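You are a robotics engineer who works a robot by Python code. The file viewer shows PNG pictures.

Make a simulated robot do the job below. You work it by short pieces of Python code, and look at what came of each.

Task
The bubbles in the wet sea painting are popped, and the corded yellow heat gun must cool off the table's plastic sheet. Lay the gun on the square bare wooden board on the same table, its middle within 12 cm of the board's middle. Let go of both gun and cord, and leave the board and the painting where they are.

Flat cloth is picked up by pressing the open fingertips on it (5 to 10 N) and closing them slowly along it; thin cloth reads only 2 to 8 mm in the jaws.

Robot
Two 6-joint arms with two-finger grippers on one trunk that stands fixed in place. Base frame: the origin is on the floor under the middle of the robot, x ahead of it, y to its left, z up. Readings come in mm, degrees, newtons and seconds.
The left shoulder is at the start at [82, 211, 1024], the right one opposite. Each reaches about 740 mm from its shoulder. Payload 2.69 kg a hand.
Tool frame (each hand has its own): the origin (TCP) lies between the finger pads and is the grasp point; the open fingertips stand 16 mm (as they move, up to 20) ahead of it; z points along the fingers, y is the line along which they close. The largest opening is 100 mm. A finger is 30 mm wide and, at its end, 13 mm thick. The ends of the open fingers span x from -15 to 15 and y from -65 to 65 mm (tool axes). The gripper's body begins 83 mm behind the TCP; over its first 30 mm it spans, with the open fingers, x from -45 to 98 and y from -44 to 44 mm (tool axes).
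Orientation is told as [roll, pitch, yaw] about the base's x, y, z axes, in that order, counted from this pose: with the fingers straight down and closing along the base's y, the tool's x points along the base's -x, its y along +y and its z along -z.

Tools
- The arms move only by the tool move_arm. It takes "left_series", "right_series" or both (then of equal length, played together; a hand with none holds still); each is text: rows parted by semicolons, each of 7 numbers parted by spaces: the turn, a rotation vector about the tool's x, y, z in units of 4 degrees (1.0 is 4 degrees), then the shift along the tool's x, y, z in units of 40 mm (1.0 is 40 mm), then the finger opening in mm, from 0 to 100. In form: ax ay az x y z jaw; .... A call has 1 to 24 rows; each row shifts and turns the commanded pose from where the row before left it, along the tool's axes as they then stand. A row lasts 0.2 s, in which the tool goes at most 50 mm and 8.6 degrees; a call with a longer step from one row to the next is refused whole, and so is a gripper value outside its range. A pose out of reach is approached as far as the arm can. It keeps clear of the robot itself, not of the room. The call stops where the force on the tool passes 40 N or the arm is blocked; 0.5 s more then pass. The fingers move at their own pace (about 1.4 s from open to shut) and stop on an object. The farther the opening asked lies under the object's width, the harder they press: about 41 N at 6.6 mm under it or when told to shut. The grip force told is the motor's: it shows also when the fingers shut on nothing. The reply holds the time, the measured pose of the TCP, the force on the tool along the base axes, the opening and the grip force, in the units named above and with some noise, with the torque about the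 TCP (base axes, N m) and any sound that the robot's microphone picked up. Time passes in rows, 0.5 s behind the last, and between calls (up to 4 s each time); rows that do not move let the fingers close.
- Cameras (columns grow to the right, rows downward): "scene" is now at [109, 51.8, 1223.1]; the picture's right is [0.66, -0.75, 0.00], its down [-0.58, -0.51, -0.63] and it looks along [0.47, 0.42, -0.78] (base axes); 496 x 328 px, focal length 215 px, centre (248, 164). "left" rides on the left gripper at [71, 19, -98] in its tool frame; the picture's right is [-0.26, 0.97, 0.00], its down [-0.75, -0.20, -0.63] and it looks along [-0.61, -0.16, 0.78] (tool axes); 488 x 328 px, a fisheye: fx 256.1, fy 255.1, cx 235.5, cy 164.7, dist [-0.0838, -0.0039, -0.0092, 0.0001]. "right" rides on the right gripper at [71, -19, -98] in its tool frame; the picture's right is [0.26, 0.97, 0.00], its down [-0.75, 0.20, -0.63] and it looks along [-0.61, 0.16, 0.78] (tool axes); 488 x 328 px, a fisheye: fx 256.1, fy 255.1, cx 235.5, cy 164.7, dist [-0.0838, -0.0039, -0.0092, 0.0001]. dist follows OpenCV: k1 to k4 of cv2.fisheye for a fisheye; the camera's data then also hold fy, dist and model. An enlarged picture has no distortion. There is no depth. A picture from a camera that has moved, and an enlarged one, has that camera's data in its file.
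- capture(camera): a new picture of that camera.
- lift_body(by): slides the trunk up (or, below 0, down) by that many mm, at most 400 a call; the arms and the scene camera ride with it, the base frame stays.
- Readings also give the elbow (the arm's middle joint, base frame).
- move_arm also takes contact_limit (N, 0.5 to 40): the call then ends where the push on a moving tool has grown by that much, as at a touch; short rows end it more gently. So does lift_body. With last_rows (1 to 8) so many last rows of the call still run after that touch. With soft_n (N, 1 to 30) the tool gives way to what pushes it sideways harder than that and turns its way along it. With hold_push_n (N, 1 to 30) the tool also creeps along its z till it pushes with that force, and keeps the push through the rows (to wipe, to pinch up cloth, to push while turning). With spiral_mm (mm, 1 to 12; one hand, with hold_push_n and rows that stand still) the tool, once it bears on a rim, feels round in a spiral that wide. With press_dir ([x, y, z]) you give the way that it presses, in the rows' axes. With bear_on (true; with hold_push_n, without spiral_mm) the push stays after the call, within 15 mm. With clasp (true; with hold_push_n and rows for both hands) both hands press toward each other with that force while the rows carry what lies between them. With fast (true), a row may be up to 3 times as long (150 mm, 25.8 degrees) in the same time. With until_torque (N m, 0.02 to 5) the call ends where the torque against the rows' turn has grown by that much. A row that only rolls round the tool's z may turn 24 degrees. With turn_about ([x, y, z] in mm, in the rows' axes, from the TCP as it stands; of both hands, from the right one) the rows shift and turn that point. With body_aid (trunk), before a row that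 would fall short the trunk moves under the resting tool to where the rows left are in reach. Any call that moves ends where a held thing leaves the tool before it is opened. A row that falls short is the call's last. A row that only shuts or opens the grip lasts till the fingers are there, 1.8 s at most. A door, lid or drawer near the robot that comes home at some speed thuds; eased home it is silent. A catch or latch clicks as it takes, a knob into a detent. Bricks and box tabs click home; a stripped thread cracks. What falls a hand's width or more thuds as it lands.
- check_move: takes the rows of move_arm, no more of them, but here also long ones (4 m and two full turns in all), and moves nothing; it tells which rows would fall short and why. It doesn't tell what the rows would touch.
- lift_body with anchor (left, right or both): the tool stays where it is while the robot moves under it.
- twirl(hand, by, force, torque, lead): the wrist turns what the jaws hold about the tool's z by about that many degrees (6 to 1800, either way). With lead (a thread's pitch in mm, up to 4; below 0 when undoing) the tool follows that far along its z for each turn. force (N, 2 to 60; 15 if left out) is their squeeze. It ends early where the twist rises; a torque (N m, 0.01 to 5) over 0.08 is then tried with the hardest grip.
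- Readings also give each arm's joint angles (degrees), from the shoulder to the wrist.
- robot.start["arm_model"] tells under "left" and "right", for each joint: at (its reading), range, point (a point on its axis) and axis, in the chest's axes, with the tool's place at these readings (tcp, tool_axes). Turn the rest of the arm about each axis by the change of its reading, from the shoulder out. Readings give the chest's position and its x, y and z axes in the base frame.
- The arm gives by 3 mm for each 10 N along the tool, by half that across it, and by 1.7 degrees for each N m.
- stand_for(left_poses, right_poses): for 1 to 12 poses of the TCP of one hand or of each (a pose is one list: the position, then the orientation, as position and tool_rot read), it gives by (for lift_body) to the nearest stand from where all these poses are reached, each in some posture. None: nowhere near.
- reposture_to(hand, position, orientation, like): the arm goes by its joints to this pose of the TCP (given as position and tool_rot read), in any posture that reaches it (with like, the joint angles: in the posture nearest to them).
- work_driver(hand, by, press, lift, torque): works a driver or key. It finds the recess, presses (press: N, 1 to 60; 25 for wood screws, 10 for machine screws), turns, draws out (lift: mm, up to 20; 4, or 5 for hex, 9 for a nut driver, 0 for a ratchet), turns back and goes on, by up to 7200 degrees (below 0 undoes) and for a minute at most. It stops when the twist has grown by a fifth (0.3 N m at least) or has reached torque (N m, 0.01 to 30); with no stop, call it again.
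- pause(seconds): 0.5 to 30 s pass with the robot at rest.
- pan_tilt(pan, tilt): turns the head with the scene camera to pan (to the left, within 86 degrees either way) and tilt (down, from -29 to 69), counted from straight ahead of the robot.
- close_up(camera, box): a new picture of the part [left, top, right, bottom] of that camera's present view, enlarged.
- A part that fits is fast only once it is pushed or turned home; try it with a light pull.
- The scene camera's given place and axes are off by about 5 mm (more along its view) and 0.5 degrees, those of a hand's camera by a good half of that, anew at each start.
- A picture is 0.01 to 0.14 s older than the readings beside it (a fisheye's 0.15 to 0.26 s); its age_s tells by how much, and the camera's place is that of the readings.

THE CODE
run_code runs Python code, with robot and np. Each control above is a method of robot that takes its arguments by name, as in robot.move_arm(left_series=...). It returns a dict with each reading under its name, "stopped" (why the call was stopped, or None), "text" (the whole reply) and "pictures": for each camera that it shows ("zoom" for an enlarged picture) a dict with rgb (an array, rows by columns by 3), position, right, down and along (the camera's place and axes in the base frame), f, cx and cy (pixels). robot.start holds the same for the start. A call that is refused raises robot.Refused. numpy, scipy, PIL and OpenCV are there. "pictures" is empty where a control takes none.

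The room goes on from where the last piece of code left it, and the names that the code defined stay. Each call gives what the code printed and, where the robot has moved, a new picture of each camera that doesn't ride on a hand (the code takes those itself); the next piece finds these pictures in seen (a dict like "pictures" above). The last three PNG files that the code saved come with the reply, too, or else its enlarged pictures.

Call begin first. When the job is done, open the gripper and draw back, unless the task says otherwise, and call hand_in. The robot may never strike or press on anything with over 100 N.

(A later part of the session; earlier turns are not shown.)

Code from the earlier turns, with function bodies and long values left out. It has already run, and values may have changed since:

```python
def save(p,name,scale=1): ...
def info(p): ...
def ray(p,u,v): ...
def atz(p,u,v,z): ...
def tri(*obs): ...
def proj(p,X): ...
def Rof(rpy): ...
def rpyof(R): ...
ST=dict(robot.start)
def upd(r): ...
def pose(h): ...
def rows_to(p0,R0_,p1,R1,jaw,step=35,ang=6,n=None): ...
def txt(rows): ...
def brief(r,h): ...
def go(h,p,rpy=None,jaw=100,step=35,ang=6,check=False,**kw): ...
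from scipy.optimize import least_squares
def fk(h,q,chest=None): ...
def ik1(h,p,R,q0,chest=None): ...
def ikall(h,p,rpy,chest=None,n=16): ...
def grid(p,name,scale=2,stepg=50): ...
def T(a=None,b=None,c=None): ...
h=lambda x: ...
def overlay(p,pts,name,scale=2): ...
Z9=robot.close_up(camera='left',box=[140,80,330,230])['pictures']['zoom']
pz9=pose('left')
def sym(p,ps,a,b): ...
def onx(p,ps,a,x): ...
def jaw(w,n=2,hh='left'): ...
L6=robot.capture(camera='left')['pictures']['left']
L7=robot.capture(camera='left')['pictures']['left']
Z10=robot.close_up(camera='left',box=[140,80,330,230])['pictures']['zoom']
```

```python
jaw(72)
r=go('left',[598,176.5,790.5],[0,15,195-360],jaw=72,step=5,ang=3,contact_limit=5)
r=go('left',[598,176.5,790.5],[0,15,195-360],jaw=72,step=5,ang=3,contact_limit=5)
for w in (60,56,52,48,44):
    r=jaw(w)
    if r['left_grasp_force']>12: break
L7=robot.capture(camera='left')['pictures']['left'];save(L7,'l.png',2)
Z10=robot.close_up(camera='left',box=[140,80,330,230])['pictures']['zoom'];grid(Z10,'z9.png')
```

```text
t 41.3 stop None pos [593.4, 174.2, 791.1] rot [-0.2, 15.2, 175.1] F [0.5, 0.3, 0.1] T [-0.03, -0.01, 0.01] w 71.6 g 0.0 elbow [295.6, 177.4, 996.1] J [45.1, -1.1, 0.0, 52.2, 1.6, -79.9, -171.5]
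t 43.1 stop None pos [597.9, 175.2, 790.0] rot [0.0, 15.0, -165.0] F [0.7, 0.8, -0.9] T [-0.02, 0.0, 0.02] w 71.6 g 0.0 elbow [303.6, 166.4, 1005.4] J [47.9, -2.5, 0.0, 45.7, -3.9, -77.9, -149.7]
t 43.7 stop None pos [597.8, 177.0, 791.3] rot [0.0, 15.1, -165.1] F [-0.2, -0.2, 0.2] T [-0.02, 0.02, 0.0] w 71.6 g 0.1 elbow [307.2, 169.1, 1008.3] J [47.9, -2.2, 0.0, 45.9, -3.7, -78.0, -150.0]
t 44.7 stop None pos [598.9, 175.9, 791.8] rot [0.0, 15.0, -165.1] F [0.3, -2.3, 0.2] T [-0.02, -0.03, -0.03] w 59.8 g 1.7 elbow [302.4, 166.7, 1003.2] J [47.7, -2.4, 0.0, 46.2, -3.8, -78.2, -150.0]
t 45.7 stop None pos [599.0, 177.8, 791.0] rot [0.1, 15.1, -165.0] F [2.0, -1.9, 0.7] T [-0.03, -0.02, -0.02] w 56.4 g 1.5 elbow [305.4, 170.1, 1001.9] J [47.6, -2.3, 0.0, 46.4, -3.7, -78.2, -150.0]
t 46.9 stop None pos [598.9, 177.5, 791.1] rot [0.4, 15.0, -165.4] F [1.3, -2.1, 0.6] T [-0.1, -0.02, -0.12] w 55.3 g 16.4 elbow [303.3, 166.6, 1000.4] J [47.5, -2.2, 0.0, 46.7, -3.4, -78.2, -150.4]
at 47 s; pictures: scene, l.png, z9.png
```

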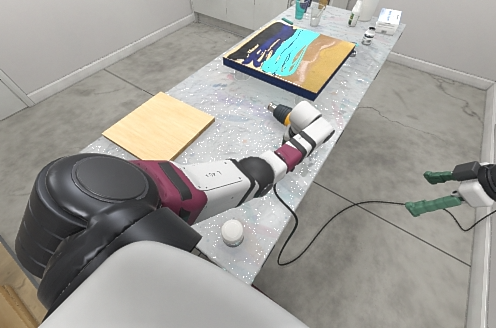

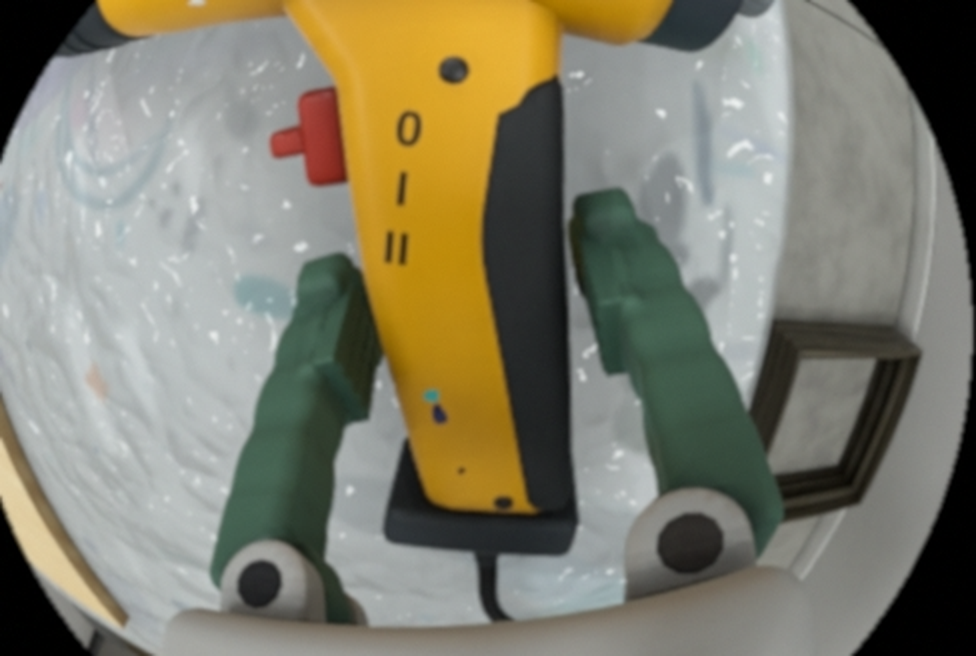

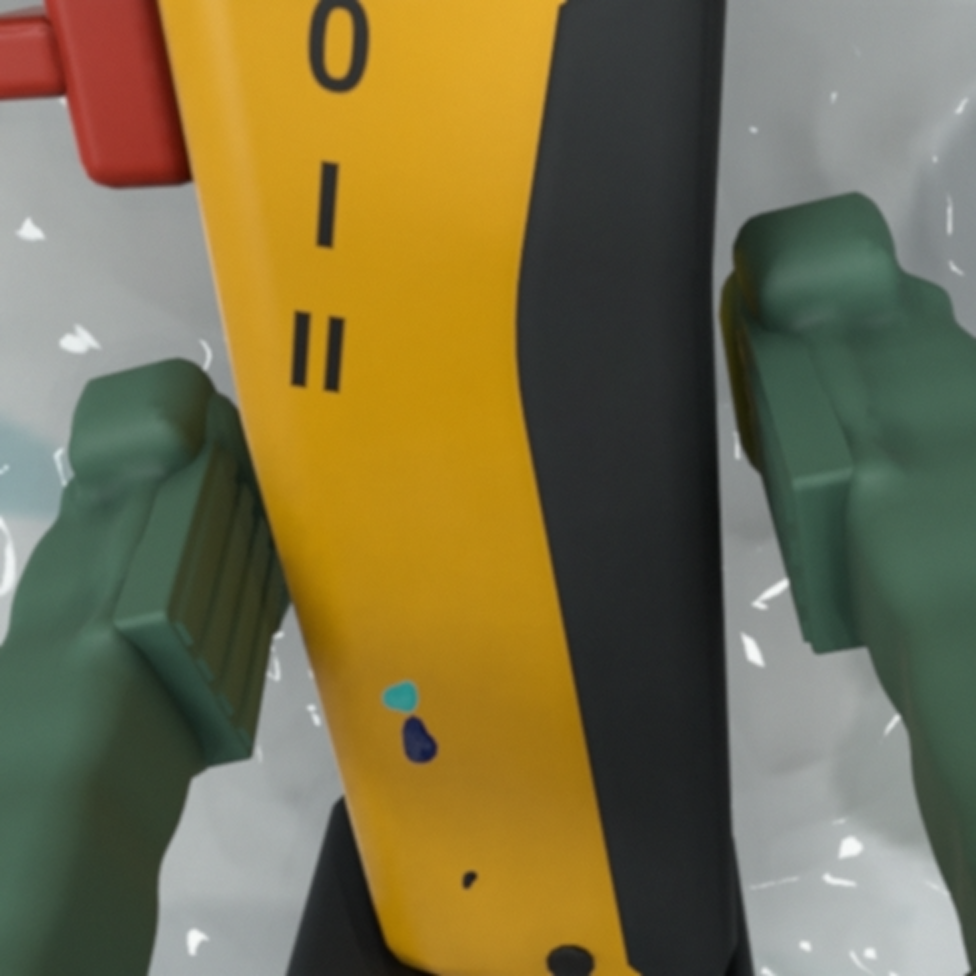

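```python
def Rbar(beta,across=20,lean=0):
    b=np.array([np.cos(np.radians(beta)),np.sin(np.radians(beta)),0]);a=np.array([b[1],-b[0],0]);dn=np.array([0,0,-1.])
    z=dn*np.cos(np.radians(across))+a*np.sin(np.radians(across))
    x=b*np.cos(np.radians(lean))-z*np.sin(np.radians(lean));z=z*np.cos(np.radians(lean))+b*np.sin(np.radians(lean))
    return np.c_[x,np.cross(z,x),z]
q0=ST['left_joint angles']
for cz in (1080,1130,1180):
  for p,beta in (([625,265,805],85),([605,265,880],85),([625,265,880],85),([520,480,890],115),([395,690,890],140),([395,690,828],140),([405,705,828],140),([410,690,828],130)):
    q,e=ik1('left',np.array(p,float),Rbar(beta,20,0),[45,10,0,55,5,-85,-85],[0,0,cz]);P,Q,pt=fk('left',q,[0,0,cz])
    print(cz,p,beta,q.round(),round(e,1),'elbow',pt[3].round())
```

```text
1080 [625, 265, 805] 85 [ 50.  14.   0.  65.  15. -94. -86.] 0.0 elbow [322. 244. 926.]
1080 [605, 265, 880] 85 [  52.   17.    0.   80.   19. -110.  -82.] 0.0 elbow [329. 256. 939.]
1080 [625, 265, 880] 85 [  56.   17.    0.   71.   19. -105.  -84.] 0.0 elbow [340. 250. 956.]
1080 [520, 480, 890] 115 [  36.   50.    0.   89.   41. -107.  -59.] 0.0 elbow [246. 412. 957.]
1080 [395, 690, 890] 140 [ 22.  75.   0.  64.  58. -86. -60.] 0.0 elbow [ 161.  483. 1029.]
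1080 [395, 690, 828] 140 [ 20.  69.   0.  60.  54. -79. -62.] 0.0 elbow [163. 474. 996.]
1080 [405, 705, 828] 140 [ 31.  66.   0.  45.  48. -78. -71.] 0.0 elbow [ 201.  461. 1003.]
1080 [410, 690, 828] 130 [ 26.  67.   0.  53.  54. -78. -76.] 0.0 elbow [183. 468. 999.]
1130 [625, 265, 805] 85 [ 48.  12.   0.  58.  14. -84. -88.] 0.0 elbow [314. 238. 964.]
1130 [605, 265, 880] 85 [  48.   15.    0.   77.   16. -102.  -84.] 0.0 elbow [315. 251. 967.]
1130 [625, 265, 880] 85 [ 52.  15.   0.  68.  16. -98. -85.] 0.0 elbow [327. 246. 984.]
1130 [520, 480, 890] 115 [  32.   46.    0.   86.   36. -100.  -61.] 0.0 elbow [236. 401. 981.]
1130 [395, 690, 890] 140 [ 20.  70.   0.  61.  55. -80. -61.] 0.0 elbow [ 162.  476. 1052.]
1130 [395, 690, 828] 140 [ 21.  63.   0.  53.  49. -73. -65.] 0.0 elbow [ 174.  461. 1022.]
1130 [405, 705, 828] 140 [ 35.  60.   0.  32.  44. -69. -77.] 0.0 elbow [ 223.  445. 1042.]
1130 [410, 690, 828] 130 [ 27.  62.   0.  44.  51. -71. -81.] 0.0 elbow [ 197.  454. 1030.]
1180 [625, 265, 805] 85 [ 48.  11.   0.  47.  13. -73. -89.] 0.0 elbow [ 314.  231. 1012.]
1180 [605, 265, 880] 85 [ 44.  13.   0.  72.  14. -94. -86.] 0.0 elbow [ 302.  245. 1000.]
1180 [625, 265, 880] 85 [ 49.  13.   0.  62.  14. -89. -87.] 0.0 elbow [ 318.  241. 1019.]
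1180 [520, 480, 890] 115 [ 29.  41.   0.  82.  32. -93. -64.] 0.0 elbow [ 229.  388. 1009.]
1180 [395, 690, 890] 140 [ 20.  64.   0.  55.  50. -75. -64.] 0.0 elbow [ 170.  464. 1077.]
1180 [395, 690, 828] 140 [ 26.  57.   0.  39.  45. -65. -72.] 0.0 elbow [ 200.  442. 1057.]
1180 [405, 705, 828] 140 [ 37.  56.   0.  21.  43. -59. -81.] 9.5 elbow [ 238.  431. 1080.]
1180 [410, 690, 828] 130 [ 37.  56.   0.  22.  47. -60. -93.] 2.9 elbow [ 237.  432. 1081.]
at 47 s; pictures: none, as the robot has not moved
```

```python
r=go('left',[599,177,791],[0,15,191.5-360],jaw=52,step=5,ang=2)
jaw(0,3)
p,R=pose('left')
r=go('left',p+[0,0,3],None,jaw=0,step=3)
r=go('left',p+[-85,22,3],None,jaw=0,step=5,contact_limit=12)
L8=robot.capture(camera='left')['pictures']['left'];save(L8,'l.png',2)
R8=robot.capture(camera='right')['pictures']['right'];save(R8,'r.png',2)
```

```text
t 47.8 stop None pos [598.8, 178.2, 791.0] rot [0.3, 15.0, -167.4] F [-2.3, -1.1, 0.3] T [-0.2, -0.07, 0.15] w 54.3 g 13.2 elbow [302.9, 167.4, 1003.7] J [47.5, -2.0, 0.0, 46.6, -2.8, -78.1, -152.7]
t 48.9 stop None pos [598.9, 178.1, 791.0] rot [0.1, 15.0, -167.6] F [-1.3, 0.1, 0.5] T [-0.16, -0.17, 0.27] w 54.3 g 38.8 elbow [302.9, 167.4, 1003.7] J [47.6, -2.0, 0.0, 46.5, -2.9, -78.1, -152.8]
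t 49.5 stop None pos [598.7, 177.7, 791.1] rot [-0.1, 14.7, -167.5] F [0.2, 0.8, -3.5] T [-0.18, 0.15, 0.26] w 54.3 g 38.8 elbow [305.7, 168.7, 1004.7] J [47.9, -2.0, 0.0, 46.4, -2.7, -78.7, -152.7]
t 53.8 stop None pos [512.9, 200.4, 795.2] rot [-0.4, 15.2, -168.0] F [2.1, -1.5, 0.7] T [0.03, 0.0, 0.05] w 51.2 g 39.3 elbow [224.9, 169.3, 937.6] J [27.7, -5.6, 0.0, 82.7, -9.2, -95.0, -159.8]
at 54 s; pictures: scene, l.png, r.png
```

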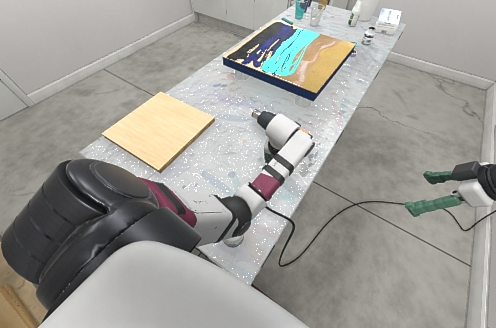

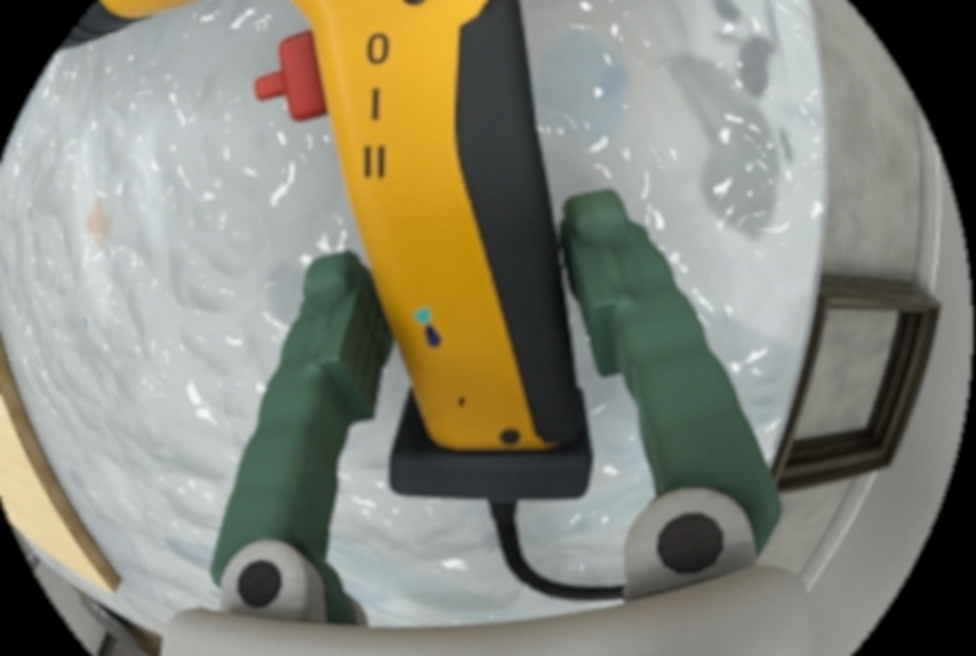

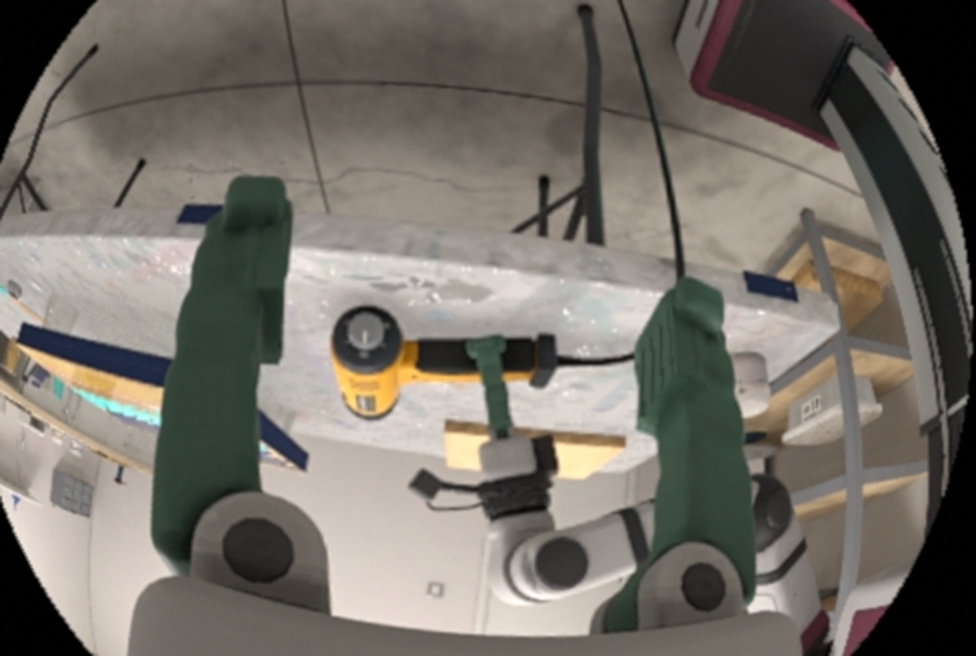

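```python
def paintpx(p):
    im=np.asarray(p['rgb']).astype(float);sub=im[100:260,190:270]
    m=(sub[...,1]-sub[...,0]>-12)&(sub[...,1]>120)&(sub[...,2]<sub[...,1]-8)&(sub[...,2]>70)
    ys,xs=np.nonzero(m);return (xs.mean()+190,ys.mean()+100,len(xs)) if len(xs) else None
print(paintpx(L8))
for i in range(4):
    p,R=pose('left')
    r=go('left',p+[-4,0,0],None,jaw=0,step=4)
    Lx=robot.capture(camera='left')['pictures']['left'];print(paintpx(Lx))
save(Lx,'l.png',2)
Z11=robot.close_up(camera='right',box=[155,130,295,230])['pictures']['zoom'];grid(Z11,'z6.png')
```

```text
(np.float64(208.98611111111111), np.float64(163.38888888888889), 72)
t 54.5 stop None pos [510.9, 199.4, 795.5] rot [-0.5, 15.2, -167.8] F [2.2, -2.1, 1.1] T [0.07, -0.03, 0.11] w 51.2 g 39.2 elbow [225.5, 166.2, 932.9] J [27.2, -6.0, 0.0, 83.4, -9.6, -95.3, -159.9]
(np.float64(210.4181818181818), np.float64(159.63636363636363), 55)
t 55.1 stop None pos [507.2, 200.2, 795.4] rot [-0.4, 15.2, -168.0] F [2.1, 0.4, 1.4] T [-0.11, -0.11, 0.06] w 51.2 g 38.8 elbow [220.7, 170.9, 934.5] J [26.3, -6.2, 0.0, 84.9, -9.9, -95.7, -160.5]
(np.float64(208.8840579710145), np.float64(163.05797101449275), 69)
t 55.9 stop None pos [503.1, 200.0, 797.0] rot [-0.5, 15.3, -167.9] F [2.8, -0.9, 1.0] T [-0.05, -0.13, 0.05] w 51.2 g 39.3 elbow [217.6, 170.2, 933.0] J [25.6, -6.6, 0.0, 85.9, -10.4, -96.0, -160.7]
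(np.float64(210.01724137931035), np.float64(160.24137931034483), 58)
t 56.5 stop None pos [498.7, 200.5, 796.0] rot [-0.3, 15.3, -167.8] F [2.9, -0.4, 1.5] T [0.08, -0.12, 0.11] w 51.2 g 38.9 elbow [214.4, 164.9, 929.9] J [24.9, -6.9, 0.0, 87.0, -10.8, -96.5, -161.0]
(np.float64(208.81159420289856), np.float64(162.81159420289856), 69)
at 57 s; pictures: scene, l.png, z6.png
```

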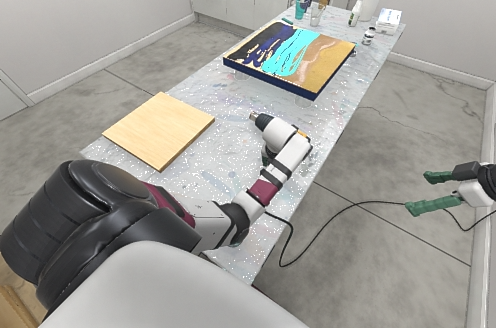

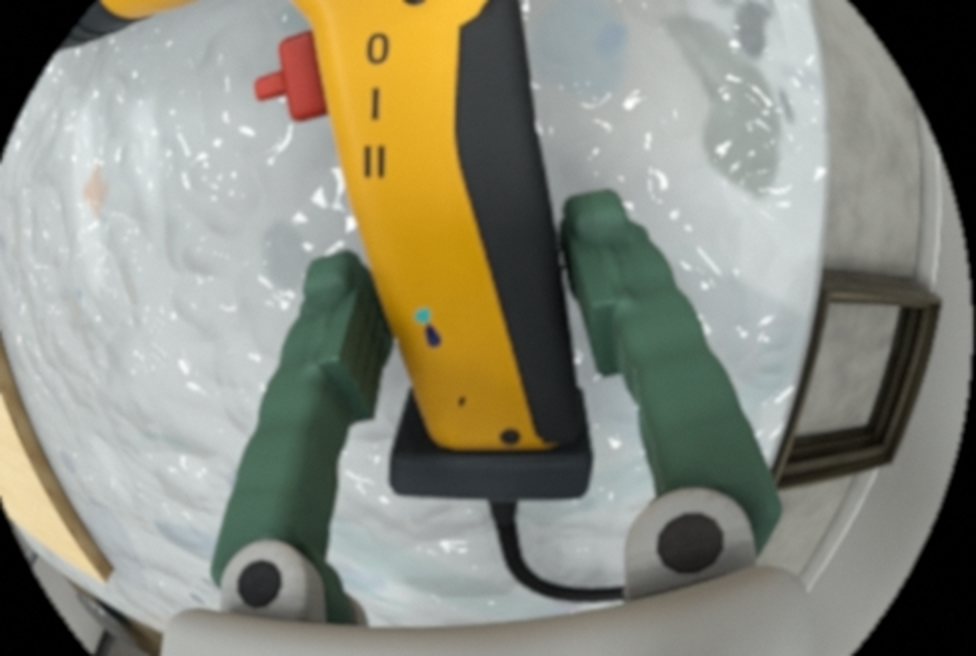

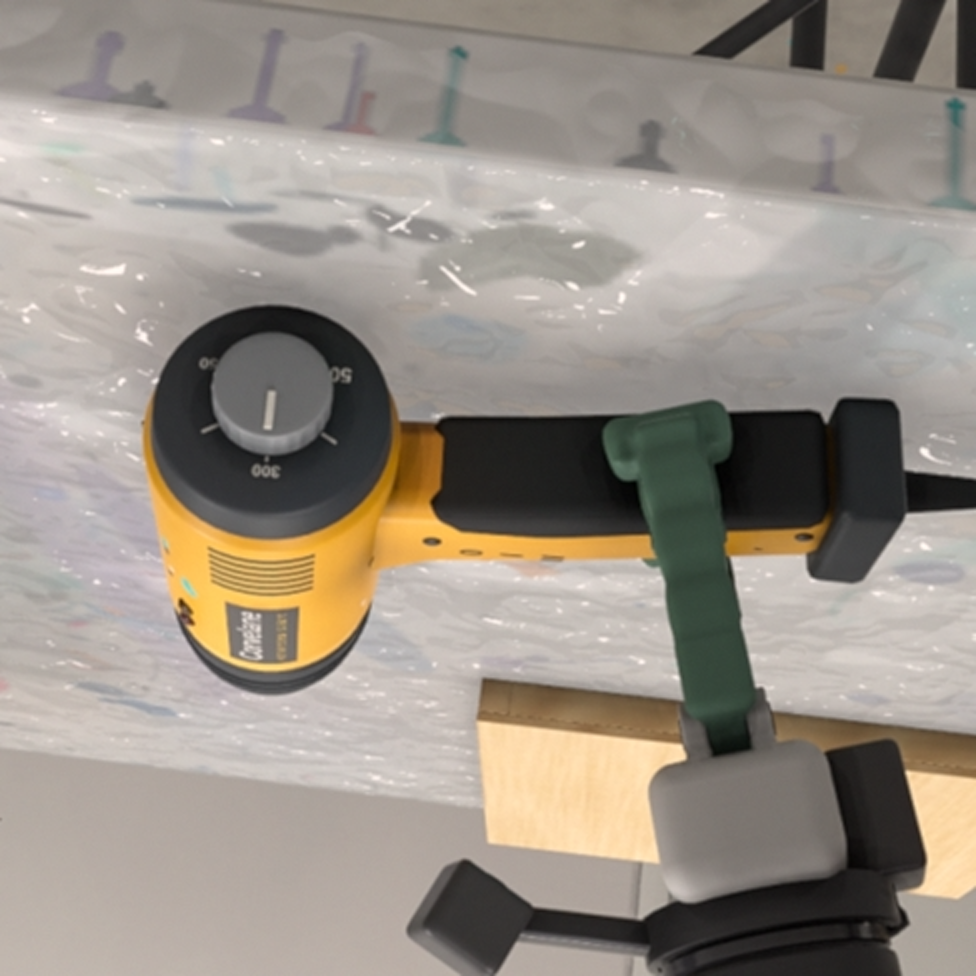

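```python
jaw(56);jaw(76)
p,R=pose('left')
r=go('left',p+[10,2,60],None,jaw=76,step=15)
r=go('left',[545,235,915],None,jaw=98,step=20)
r=go('left',[585,262,915],rpyof(Rbar(85,20,0)),jaw=98,step=20,ang=6)
L9=robot.capture(camera='left')['pictures']['left'];save(L9,'l.png',2)
Z12=robot.close_up(camera='right',box=[140,130,280,230])['pictures']['zoom'];grid(Z12,'z6.png')
```

```text
t 57.5 stop None pos [496.8, 200.6, 795.1] rot [-0.3, 15.2, -167.8] F [-0.1, -1.3, -0.3] T [0.0, 0.0, -0.03] w 56.1 g 0.5 elbow [210.8, 168.4, 932.7] J [24.6, -7.1, 0.0, 87.3, -10.9, -96.6, -161.1]
t 58.7 stop None pos [497.3, 200.4, 795.5] rot [-0.3, 15.2, -167.9] F [-0.3, -0.3, 0.0] T [0.0, 0.04, 0.0] w 75.9 g 0.0 elbow [213.0, 165.9, 930.6] J [24.7, -7.1, 0.0, 87.2, -10.9, -96.6, -161.1]
t 60.2 stop None pos [508.0, 201.6, 857.1] rot [-0.3, 15.3, -167.9] F [-0.4, 0.3, 0.0] T [-0.02, -0.01, 0.0] w 75.9 g 0.0 elbow [236.8, 170.9, 944.7] J [30.8, -5.1, 0.0, 93.5, -8.8, -108.6, -160.7]
t 61.3 stop None pos [544.6, 235.3, 913.0] rot [-0.3, 15.2, -167.8] F [0.1, -0.5, 0.2] T [0.02, 0.02, -0.02] w 97.9 g 0.1 elbow [285.7, 213.2, 982.5] J [40.8, 5.3, 0.0, 89.9, 2.7, -114.9, -157.6]
t 64.4 stop None pos [586.6, 262.0, 914.4] rot [19.7, 0.0, -95.1] F [0.6, -0.1, 0.2] T [0.01, -0.04, 0.02] w 97.9 g 0.0 elbow [301.6, 249.0, 995.3] J [43.2, 13.5, 0.0, 82.4, 14.9, -104.1, -83.7]
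at 64 s; pictures: scene, l.png, z6.png
```

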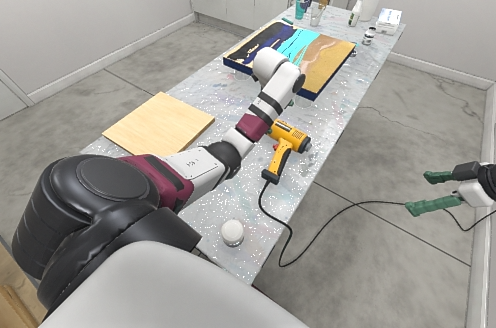

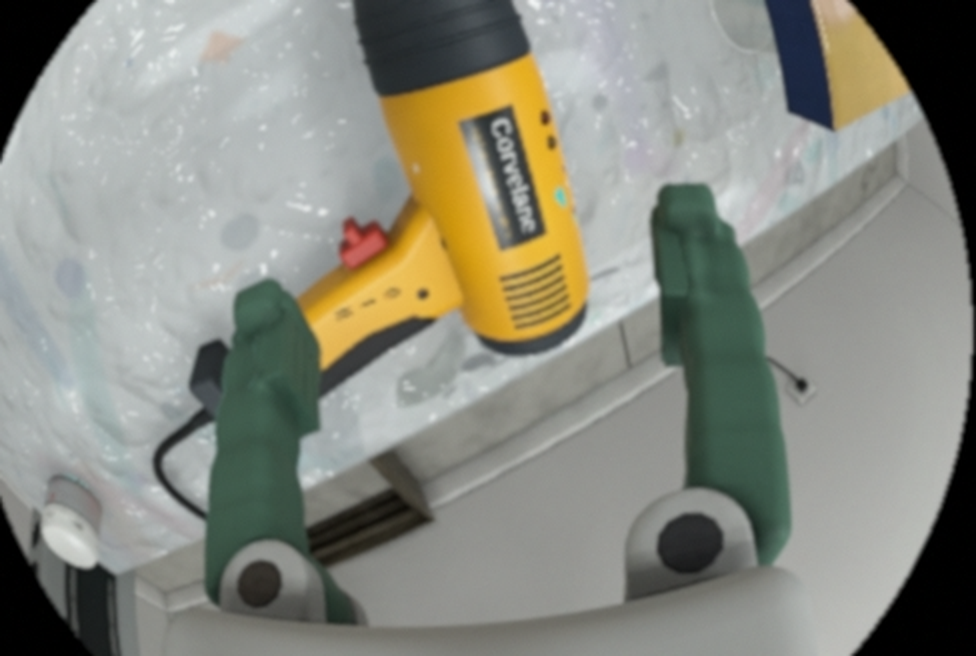

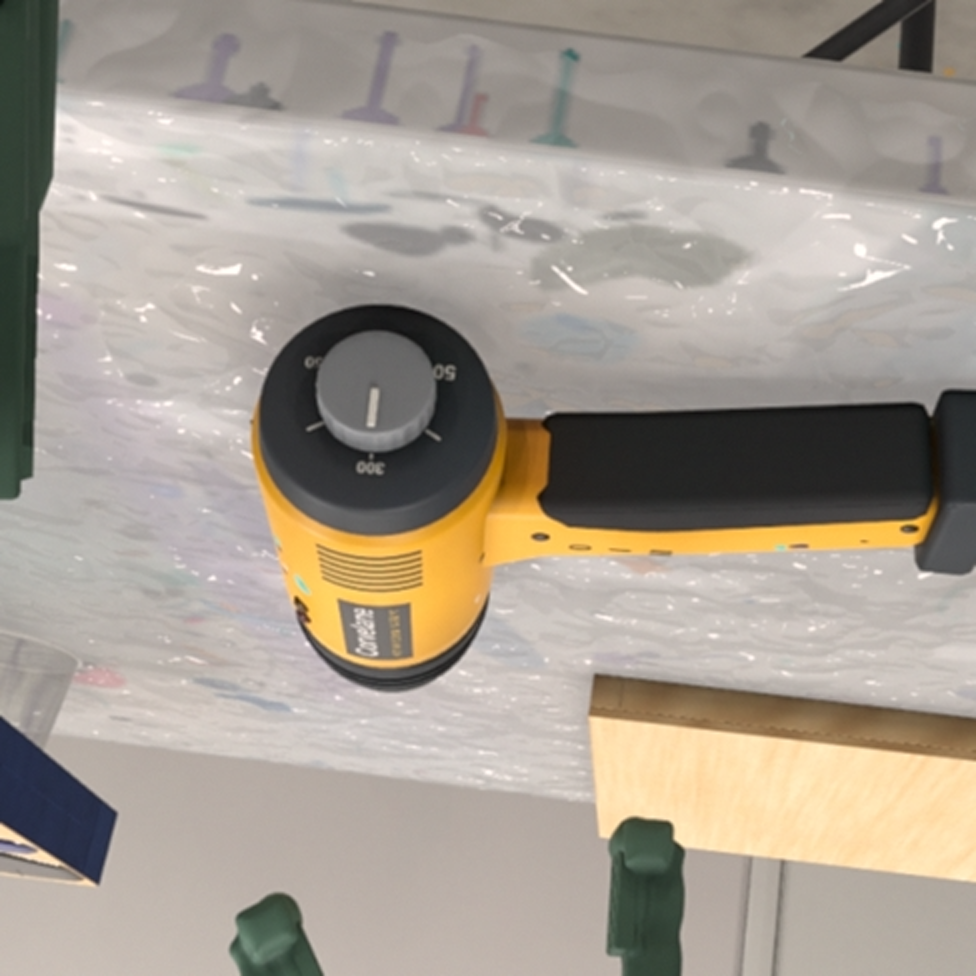

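```python
Z13=robot.close_up(camera='left',box=[140,5,320,185])['pictures']['zoom'];grid(Z13,'z1.png');print(info(Z13))
Z14=robot.close_up(camera='scene',box=[245,105,330,190])['pictures']['zoom'];grid(Z14,'z2.png');print(info(Z14))
```

```text
{'position': array([ 577.5,  333.9, 1014.3]), 'right': array([ 0.8821, -0.339 ,  0.327 ]), 'down': array([-0.4677, -0.7118,  0.524 ]), 'along': array([ 0.0552, -0.6152, -0.7865]), 'f': 527.4, 'cx': 261.3, 'cy': 440.9, 'age_s': 0.242}
{'position': array([ 111. ,   42.9, 1378.2]), 'right': array([ 0.5746, -0.8184,  0.    ]), 'down': array([-0.6701, -0.4705, -0.5741]), 'along': array([ 0.4699,  0.3298, -0.8188]), 'f': 828.8, 'cx': 95.6, 'cy': 227.7, 'age_s': 0.025}
at 64 s; pictures: z1.png, z2.png
```

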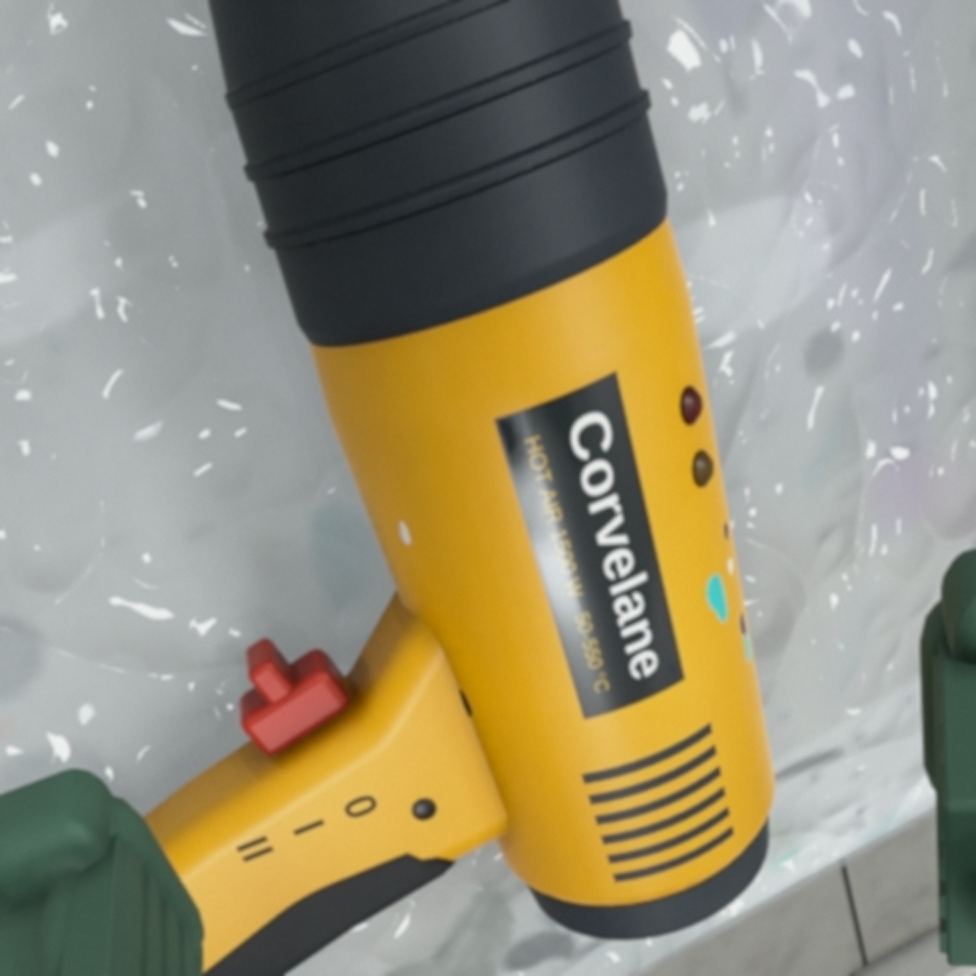

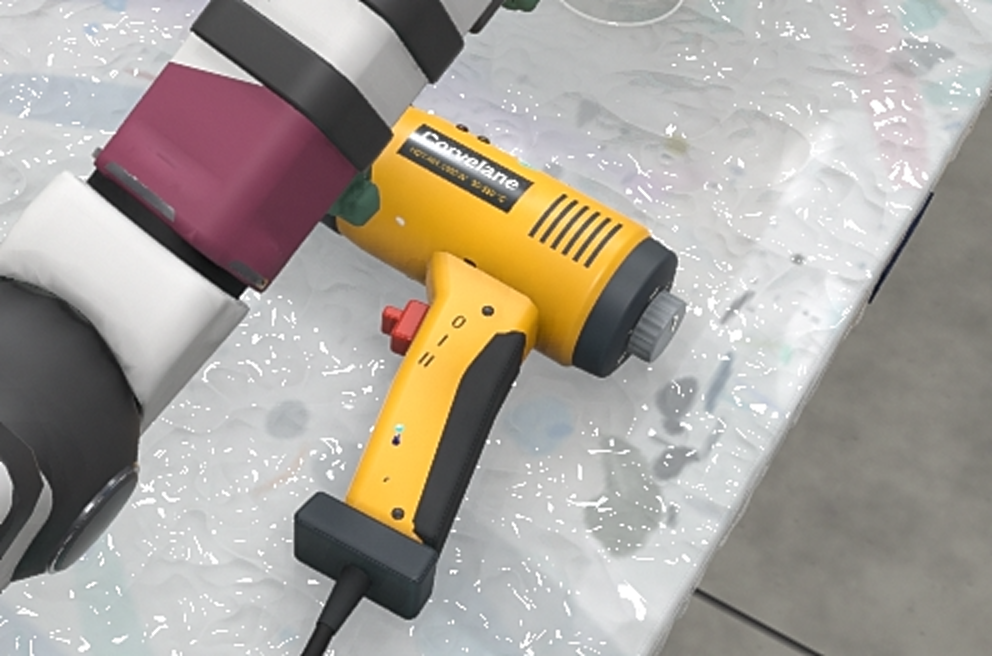

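```python
def T3(a=None,b=None,c=None): return tri(*[(p,h(x[0]),h(x[1])) for p,x in zip((Z13,Z14,Z12),(a,b,c)) if x])
print('screw up',T3((424,809),(488,311),(541,537)))
print('screw low',T3(None,(398,514),(909,529)))
print('white',T3((405,532),(400,221),(481,600)))
print('label',T3((615,373),(420,123),(346,658)),T3((497,419),(397,153),(413,657)),T3((683,679),(534,179),(338,600)),T3((585,718),(508,213),(411,606)))
print('switch tip',T3((262,645),(388,312)),'flare',T3((408,610),(436,257)))
print('knob',T3(None,(673,325),(375,383)))
sil=[(Z13,(330,410)),(Z13,(360,490)),(Z13,(390,565)),(Z13,(515,862)),(Z13,(685,280)),(Z13,(708,400)),(Z13,(728,510)),(Z13,(758,680)),(Z13,(772,780)),
 (Z14,(440,113)),(Z14,(530,164)),(Z14,(630,218)),(Z14,(360,246)),(Z14,(415,278)),(Z14,(550,358)),(Z12,(253,450)),(Z12,(280,560)),(Z12,(297,615)),(Z12,(490,590))]
def res(x):
    c=np.array([x[0],250,x[1]]);d=np.array([x[2],1,x[3]]);d/=np.linalg.norm(d);out=[]
    for p,uv in sil:
        o,r_=ray(p,h(uv[0]),h(uv[1]));n=np.cross(r_,d);n/=np.linalg.norm(n);out.append(abs((o-c)@n)-x[4])
    return out
s=least_squares(res,[620,800,0,0,38]);print(s.x.round(3),np.round(s.fun,1),'beta',90-np.degrees(np.arctan(s.x[2])))
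```

```text
screw up (array([576.5, 207.4, 809.7]), [2.5, 1.8, 3.2])
screw low (array([464.8, 187.2, 800.5]), [2.6, 2.6])
white (array([597.7, 266.3, 813.2]), [2.6, 1.7, 3.3])
label (array([639.7, 282. , 834.2]), [2.1, 1.8, 1.5]) (array([618.4, 282.4, 831.1]), [2.0, 1.4, 2.5]) (array([636.2, 221.5, 834. ]), [1.7, 2.0, 3.0]) (array([614. , 222.4, 831.9]), [2.2, 1.0, 2.7])
switch tip (array([564.4, 250.9, 793.5]), [0.2, 0.2]) flare (array([595.7, 246.7, 804.6]), [1.1, 1.1])
knob (array([623.7, 138.9, 797.4]), [4.0, 4.0])
[6.31039e+02 7.98336e+02 2.90000e-02 6.50000e-02 3.55190e+01] [-1.5 -0.8 -0.5 -0.4  1.   1.3  1.4  1.4  0.5  1.5  1.   1.5  0.6  0.4
  0.5 -3.8 -2.6 -3.   1.7] beta 88.35615605228331
at 64 s; pictures: none, as the robot has not moved
```

```python
sil0=sil;sil=sil0[:9]
s=least_squares(lambda x:res([x[0],800,x[1],0.015,x[2]]),[630,0,37]);print(s.x.round(3),np.round(s.fun,1),'beta',90-np.degrees(np.arctan(s.x[1])))
beta=88;RG=Rbar(beta,20,0);AX=np.array([s.x[0]+s.x[1]*21,271,800.]);G2=AX-RG[:,2]*4;print(G2)
r=go('left',G2-RG[:,2]*110,rpyof(RG),jaw=96,step=15)
r=go('left',G2-RG[:,2]*45,rpyof(RG),jaw=96,step=10,contact_limit=5)
L10=robot.capture(camera='left')['pictures']['left']
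pts=[G2+RG@np.array([x,y,z]) for x in(-15,15) for y in(-50,-63,50) for z in (16,)]+[G2]
overlay(L10,pts,'l.png')
Z15=robot.close_up(camera='right',box=[140,130,280,230])['pictures']['zoom'];overlay(Z15,pts,'z6.png')
```

```text
[6.31614e+02 4.70000e-02 3.53610e+01] [-0.1  0.3  0.4 -0.6  0.1  0.3  0.3  0.2 -0.8] beta 87.29237298362855
[631.23991276 271.04774532 803.75877048]
t 65.2 stop None pos [591.6, 272.1, 908.3] rot [20.5, -0.1, -92.0] F [-0.2, -0.1, -0.7] T [-0.02, 0.03, 0.0] w 97.9 g 0.2 elbow [300.1, 255.6, 998.1] J [43.0, 14.3, 0.0, 79.9, 14.5, -101.0, -81.8]
t 68.4 stop None pos [616.4, 271.3, 847.2] rot [19.5, 0.0, -92.3] F [0.0, 0.4, -0.9] T [0.03, 0.01, 0.03] w 97.9 g 0.1 elbow [309.0, 242.3, 1008.0] J [45.7, 12.3, 0.0, 59.8, 12.6, -84.7, -85.2]
at 68 s; pictures: scene, l.png, z6.png
```

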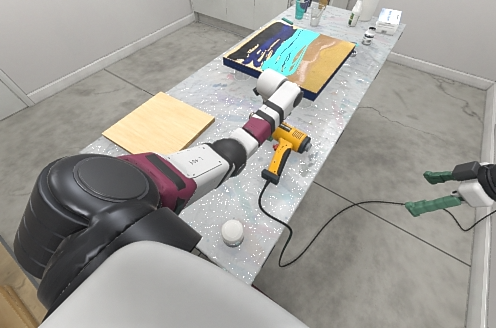

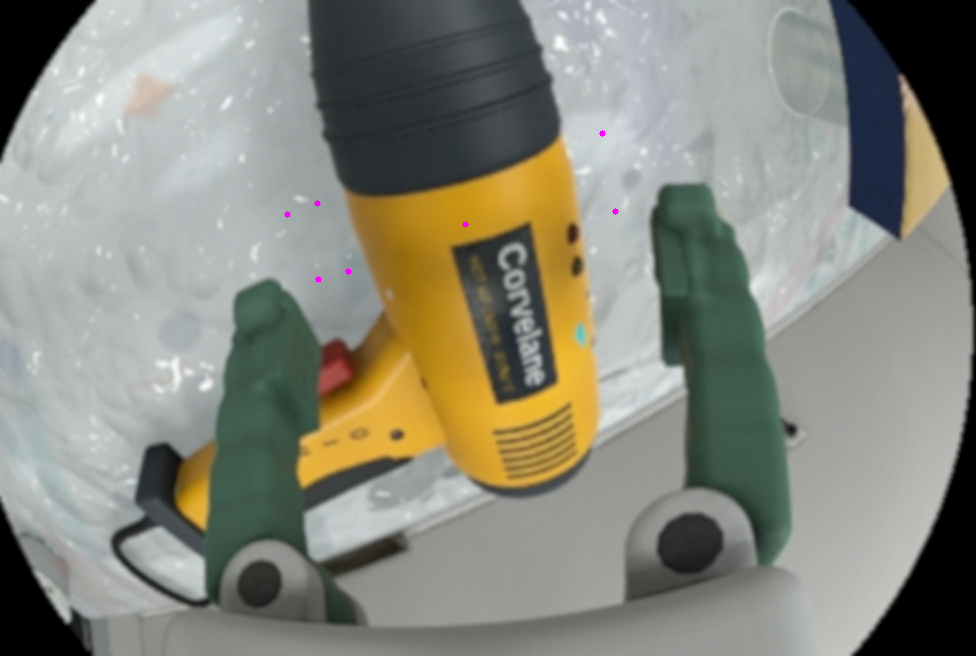

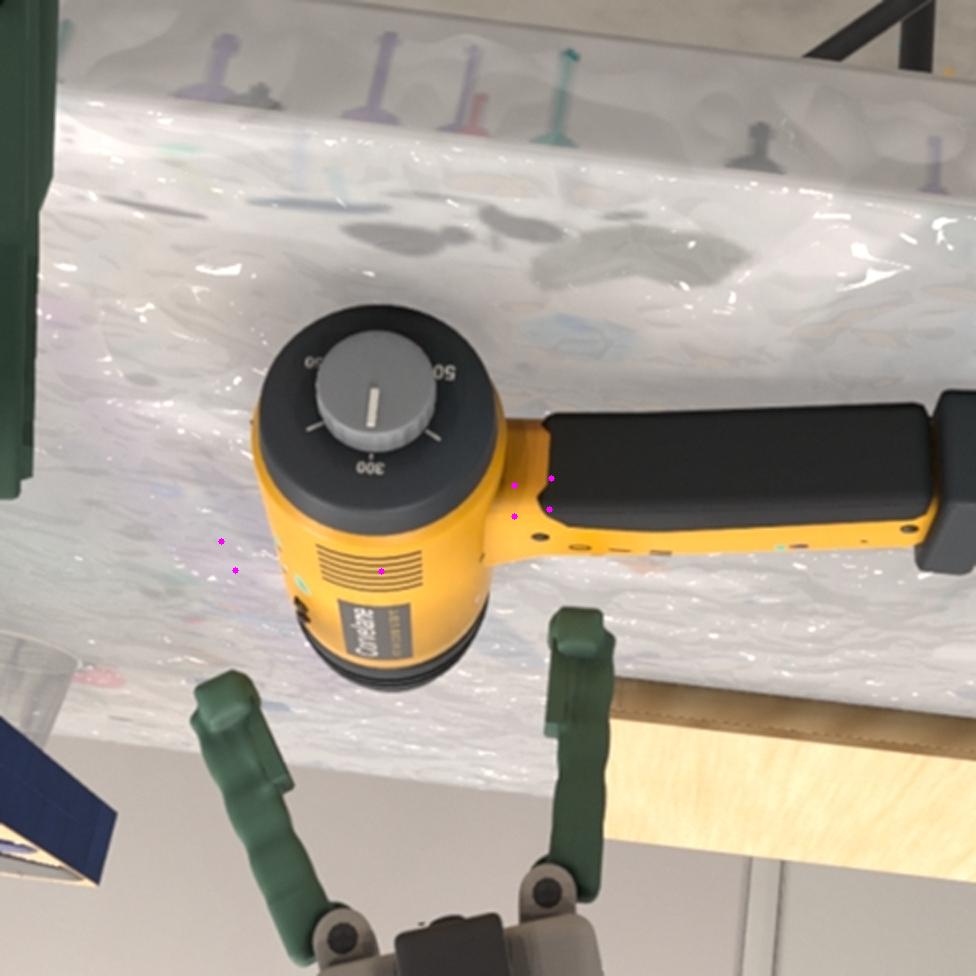

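```python
r=go('left',G2-RG[:,2]*22,rpyof(RG),jaw=91,step=8,contact_limit=4)
if not r['stopped']: r=go('left',G2-RG[:,2]*3,rpyof(RG),jaw=91,step=5,contact_limit=4)
if not r['stopped']: r=go('left',G2,rpyof(RG),jaw=91,step=3,contact_limit=4)
L11=robot.capture(camera='left')['pictures']['left'];save(L11,'l.png',2)
Z16=robot.close_up(camera='right',box=[140,130,280,230])['pictures']['zoom'];grid(Z16,'z6.png')
Z17=robot.close_up(camera='scene',box=[245,105,330,190])['pictures']['zoom'];grid(Z17,'z2.png')
```

```text
t 69.8 stop None pos [623.1, 272.7, 823.3] rot [20.1, -0.2, -91.7] F [1.0, 0.6, -0.4] T [0.01, -0.01, 0.02] w 90.8 g 0.1 elbow [310.5, 233.7, 1008.0] J [46.6, 11.7, 0.0, 52.5, 12.2, -77.8, -85.6]
t 71.0 stop None pos [631.0, 270.5, 806.5] rot [19.6, 0.1, -92.2] F [-0.2, 0.0, -0.3] T [0.01, 0.02, -0.04] w 90.8 g 0.0 elbow [323.2, 228.4, 1023.0] J [50.2, 11.3, 0.0, 41.6, 12.3, -70.9, -87.2]
t 71.7 stop None pos [631.4, 272.1, 804.7] rot [20.5, 0.1, -92.2] F [0.5, -0.8, 0.3] T [0.02, -0.02, 0.01] w 90.8 g 0.1 elbow [318.9, 233.4, 1021.4] J [49.5, 11.3, 0.0, 42.2, 12.3, -70.1, -87.3]
at 72 s; pictures: scene, l.png, z6.png, z2.png
```

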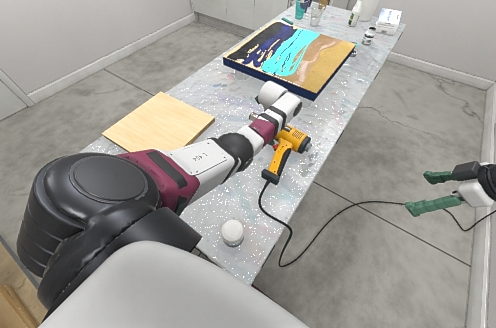

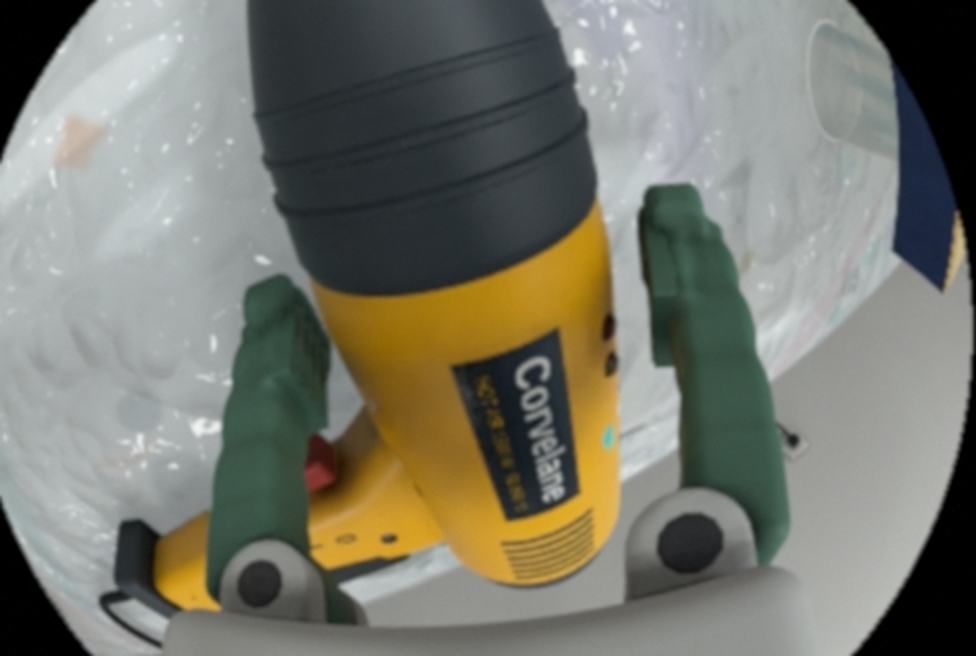

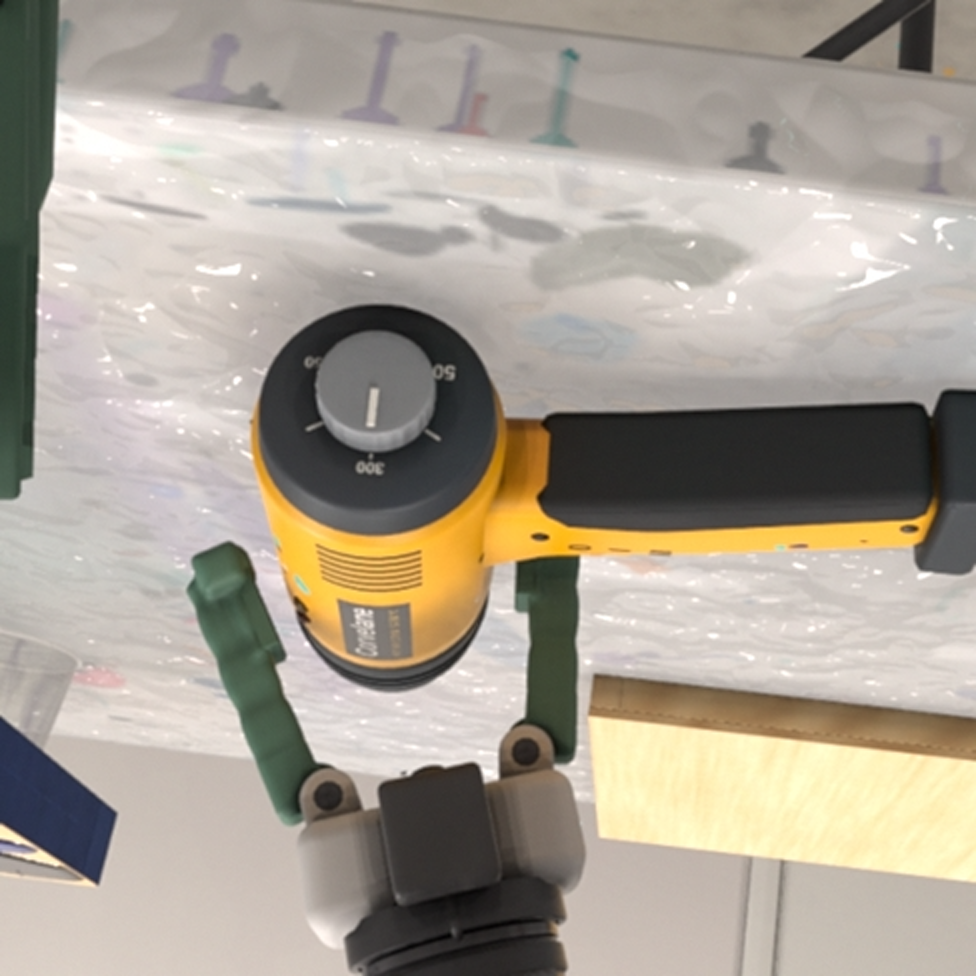

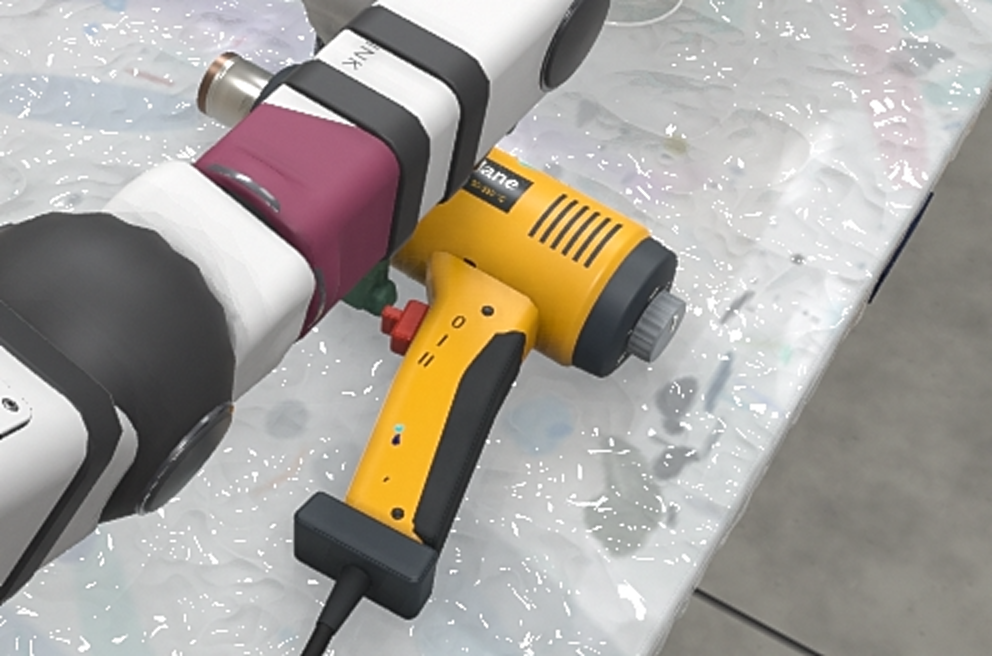

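```python
jaw(82)
G3=G2+np.array([-0.3,-6.5,0])+RG[:,2]*1.5
r=go('left',G3,rpyof(RG),jaw=82,step=2,contact_limit=2.5)
jaw(76);jaw(0,3)
L12=robot.capture(camera='left')['pictures']['left'];save(L12,'l.png',2)
Z18=robot.close_up(camera='right',box=[140,130,280,230])['pictures']['zoom'];grid(Z18,'z6.png')
Z19=robot.close_up(camera='scene',box=[245,105,330,190])['pictures']['zoom'];grid(Z19,'z2.png')
```

```text
t 72.6 stop None pos [631.6, 272.2, 804.4] rot [20.4, 0.1, -92.2] F [0.8, -0.4, 0.2] T [-0.01, -0.01, 0.01] w 81.9 g 0.2 elbow [318.9, 233.4, 1021.4] J [49.6, 11.3, 0.0, 42.0, 12.3, -69.9, -87.3]
t 73.8 stop None pos [632.2, 263.3, 801.6] rot [20.0, -0.1, -91.6] F [-0.3, -0.4, 0.0] T [0.01, -0.05, -0.03] w 81.9 g 0.0 elbow [319.2, 226.9, 1021.5] J [50.2, 10.4, 0.0, 40.6, 11.7, -69.5, -86.2]
t 74.7 stop None pos [632.5, 263.2, 801.2] rot [20.0, -0.1, -91.6] F [-0.5, -0.3, 0.0] T [0.0, -0.01, -0.02] w 76.1 g 0.1 elbow [322.4, 226.6, 1023.8] J [50.4, 10.4, 0.0, 40.1, 11.7, -69.2, -86.2]
t 76.2 stop None pos [632.7, 263.3, 801.2] rot [20.0, 0.0, -91.6] F [-0.1, 0.5, 0.5] T [0.02, 0.02, 0.0] w 73.3 g 38.1 elbow [320.0, 225.2, 1021.6] J [50.6, 10.4, 0.0, 39.7, 11.7, -69.0, -86.2]
at 76 s; pictures: scene, l.png, z6.png, z2.png
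```

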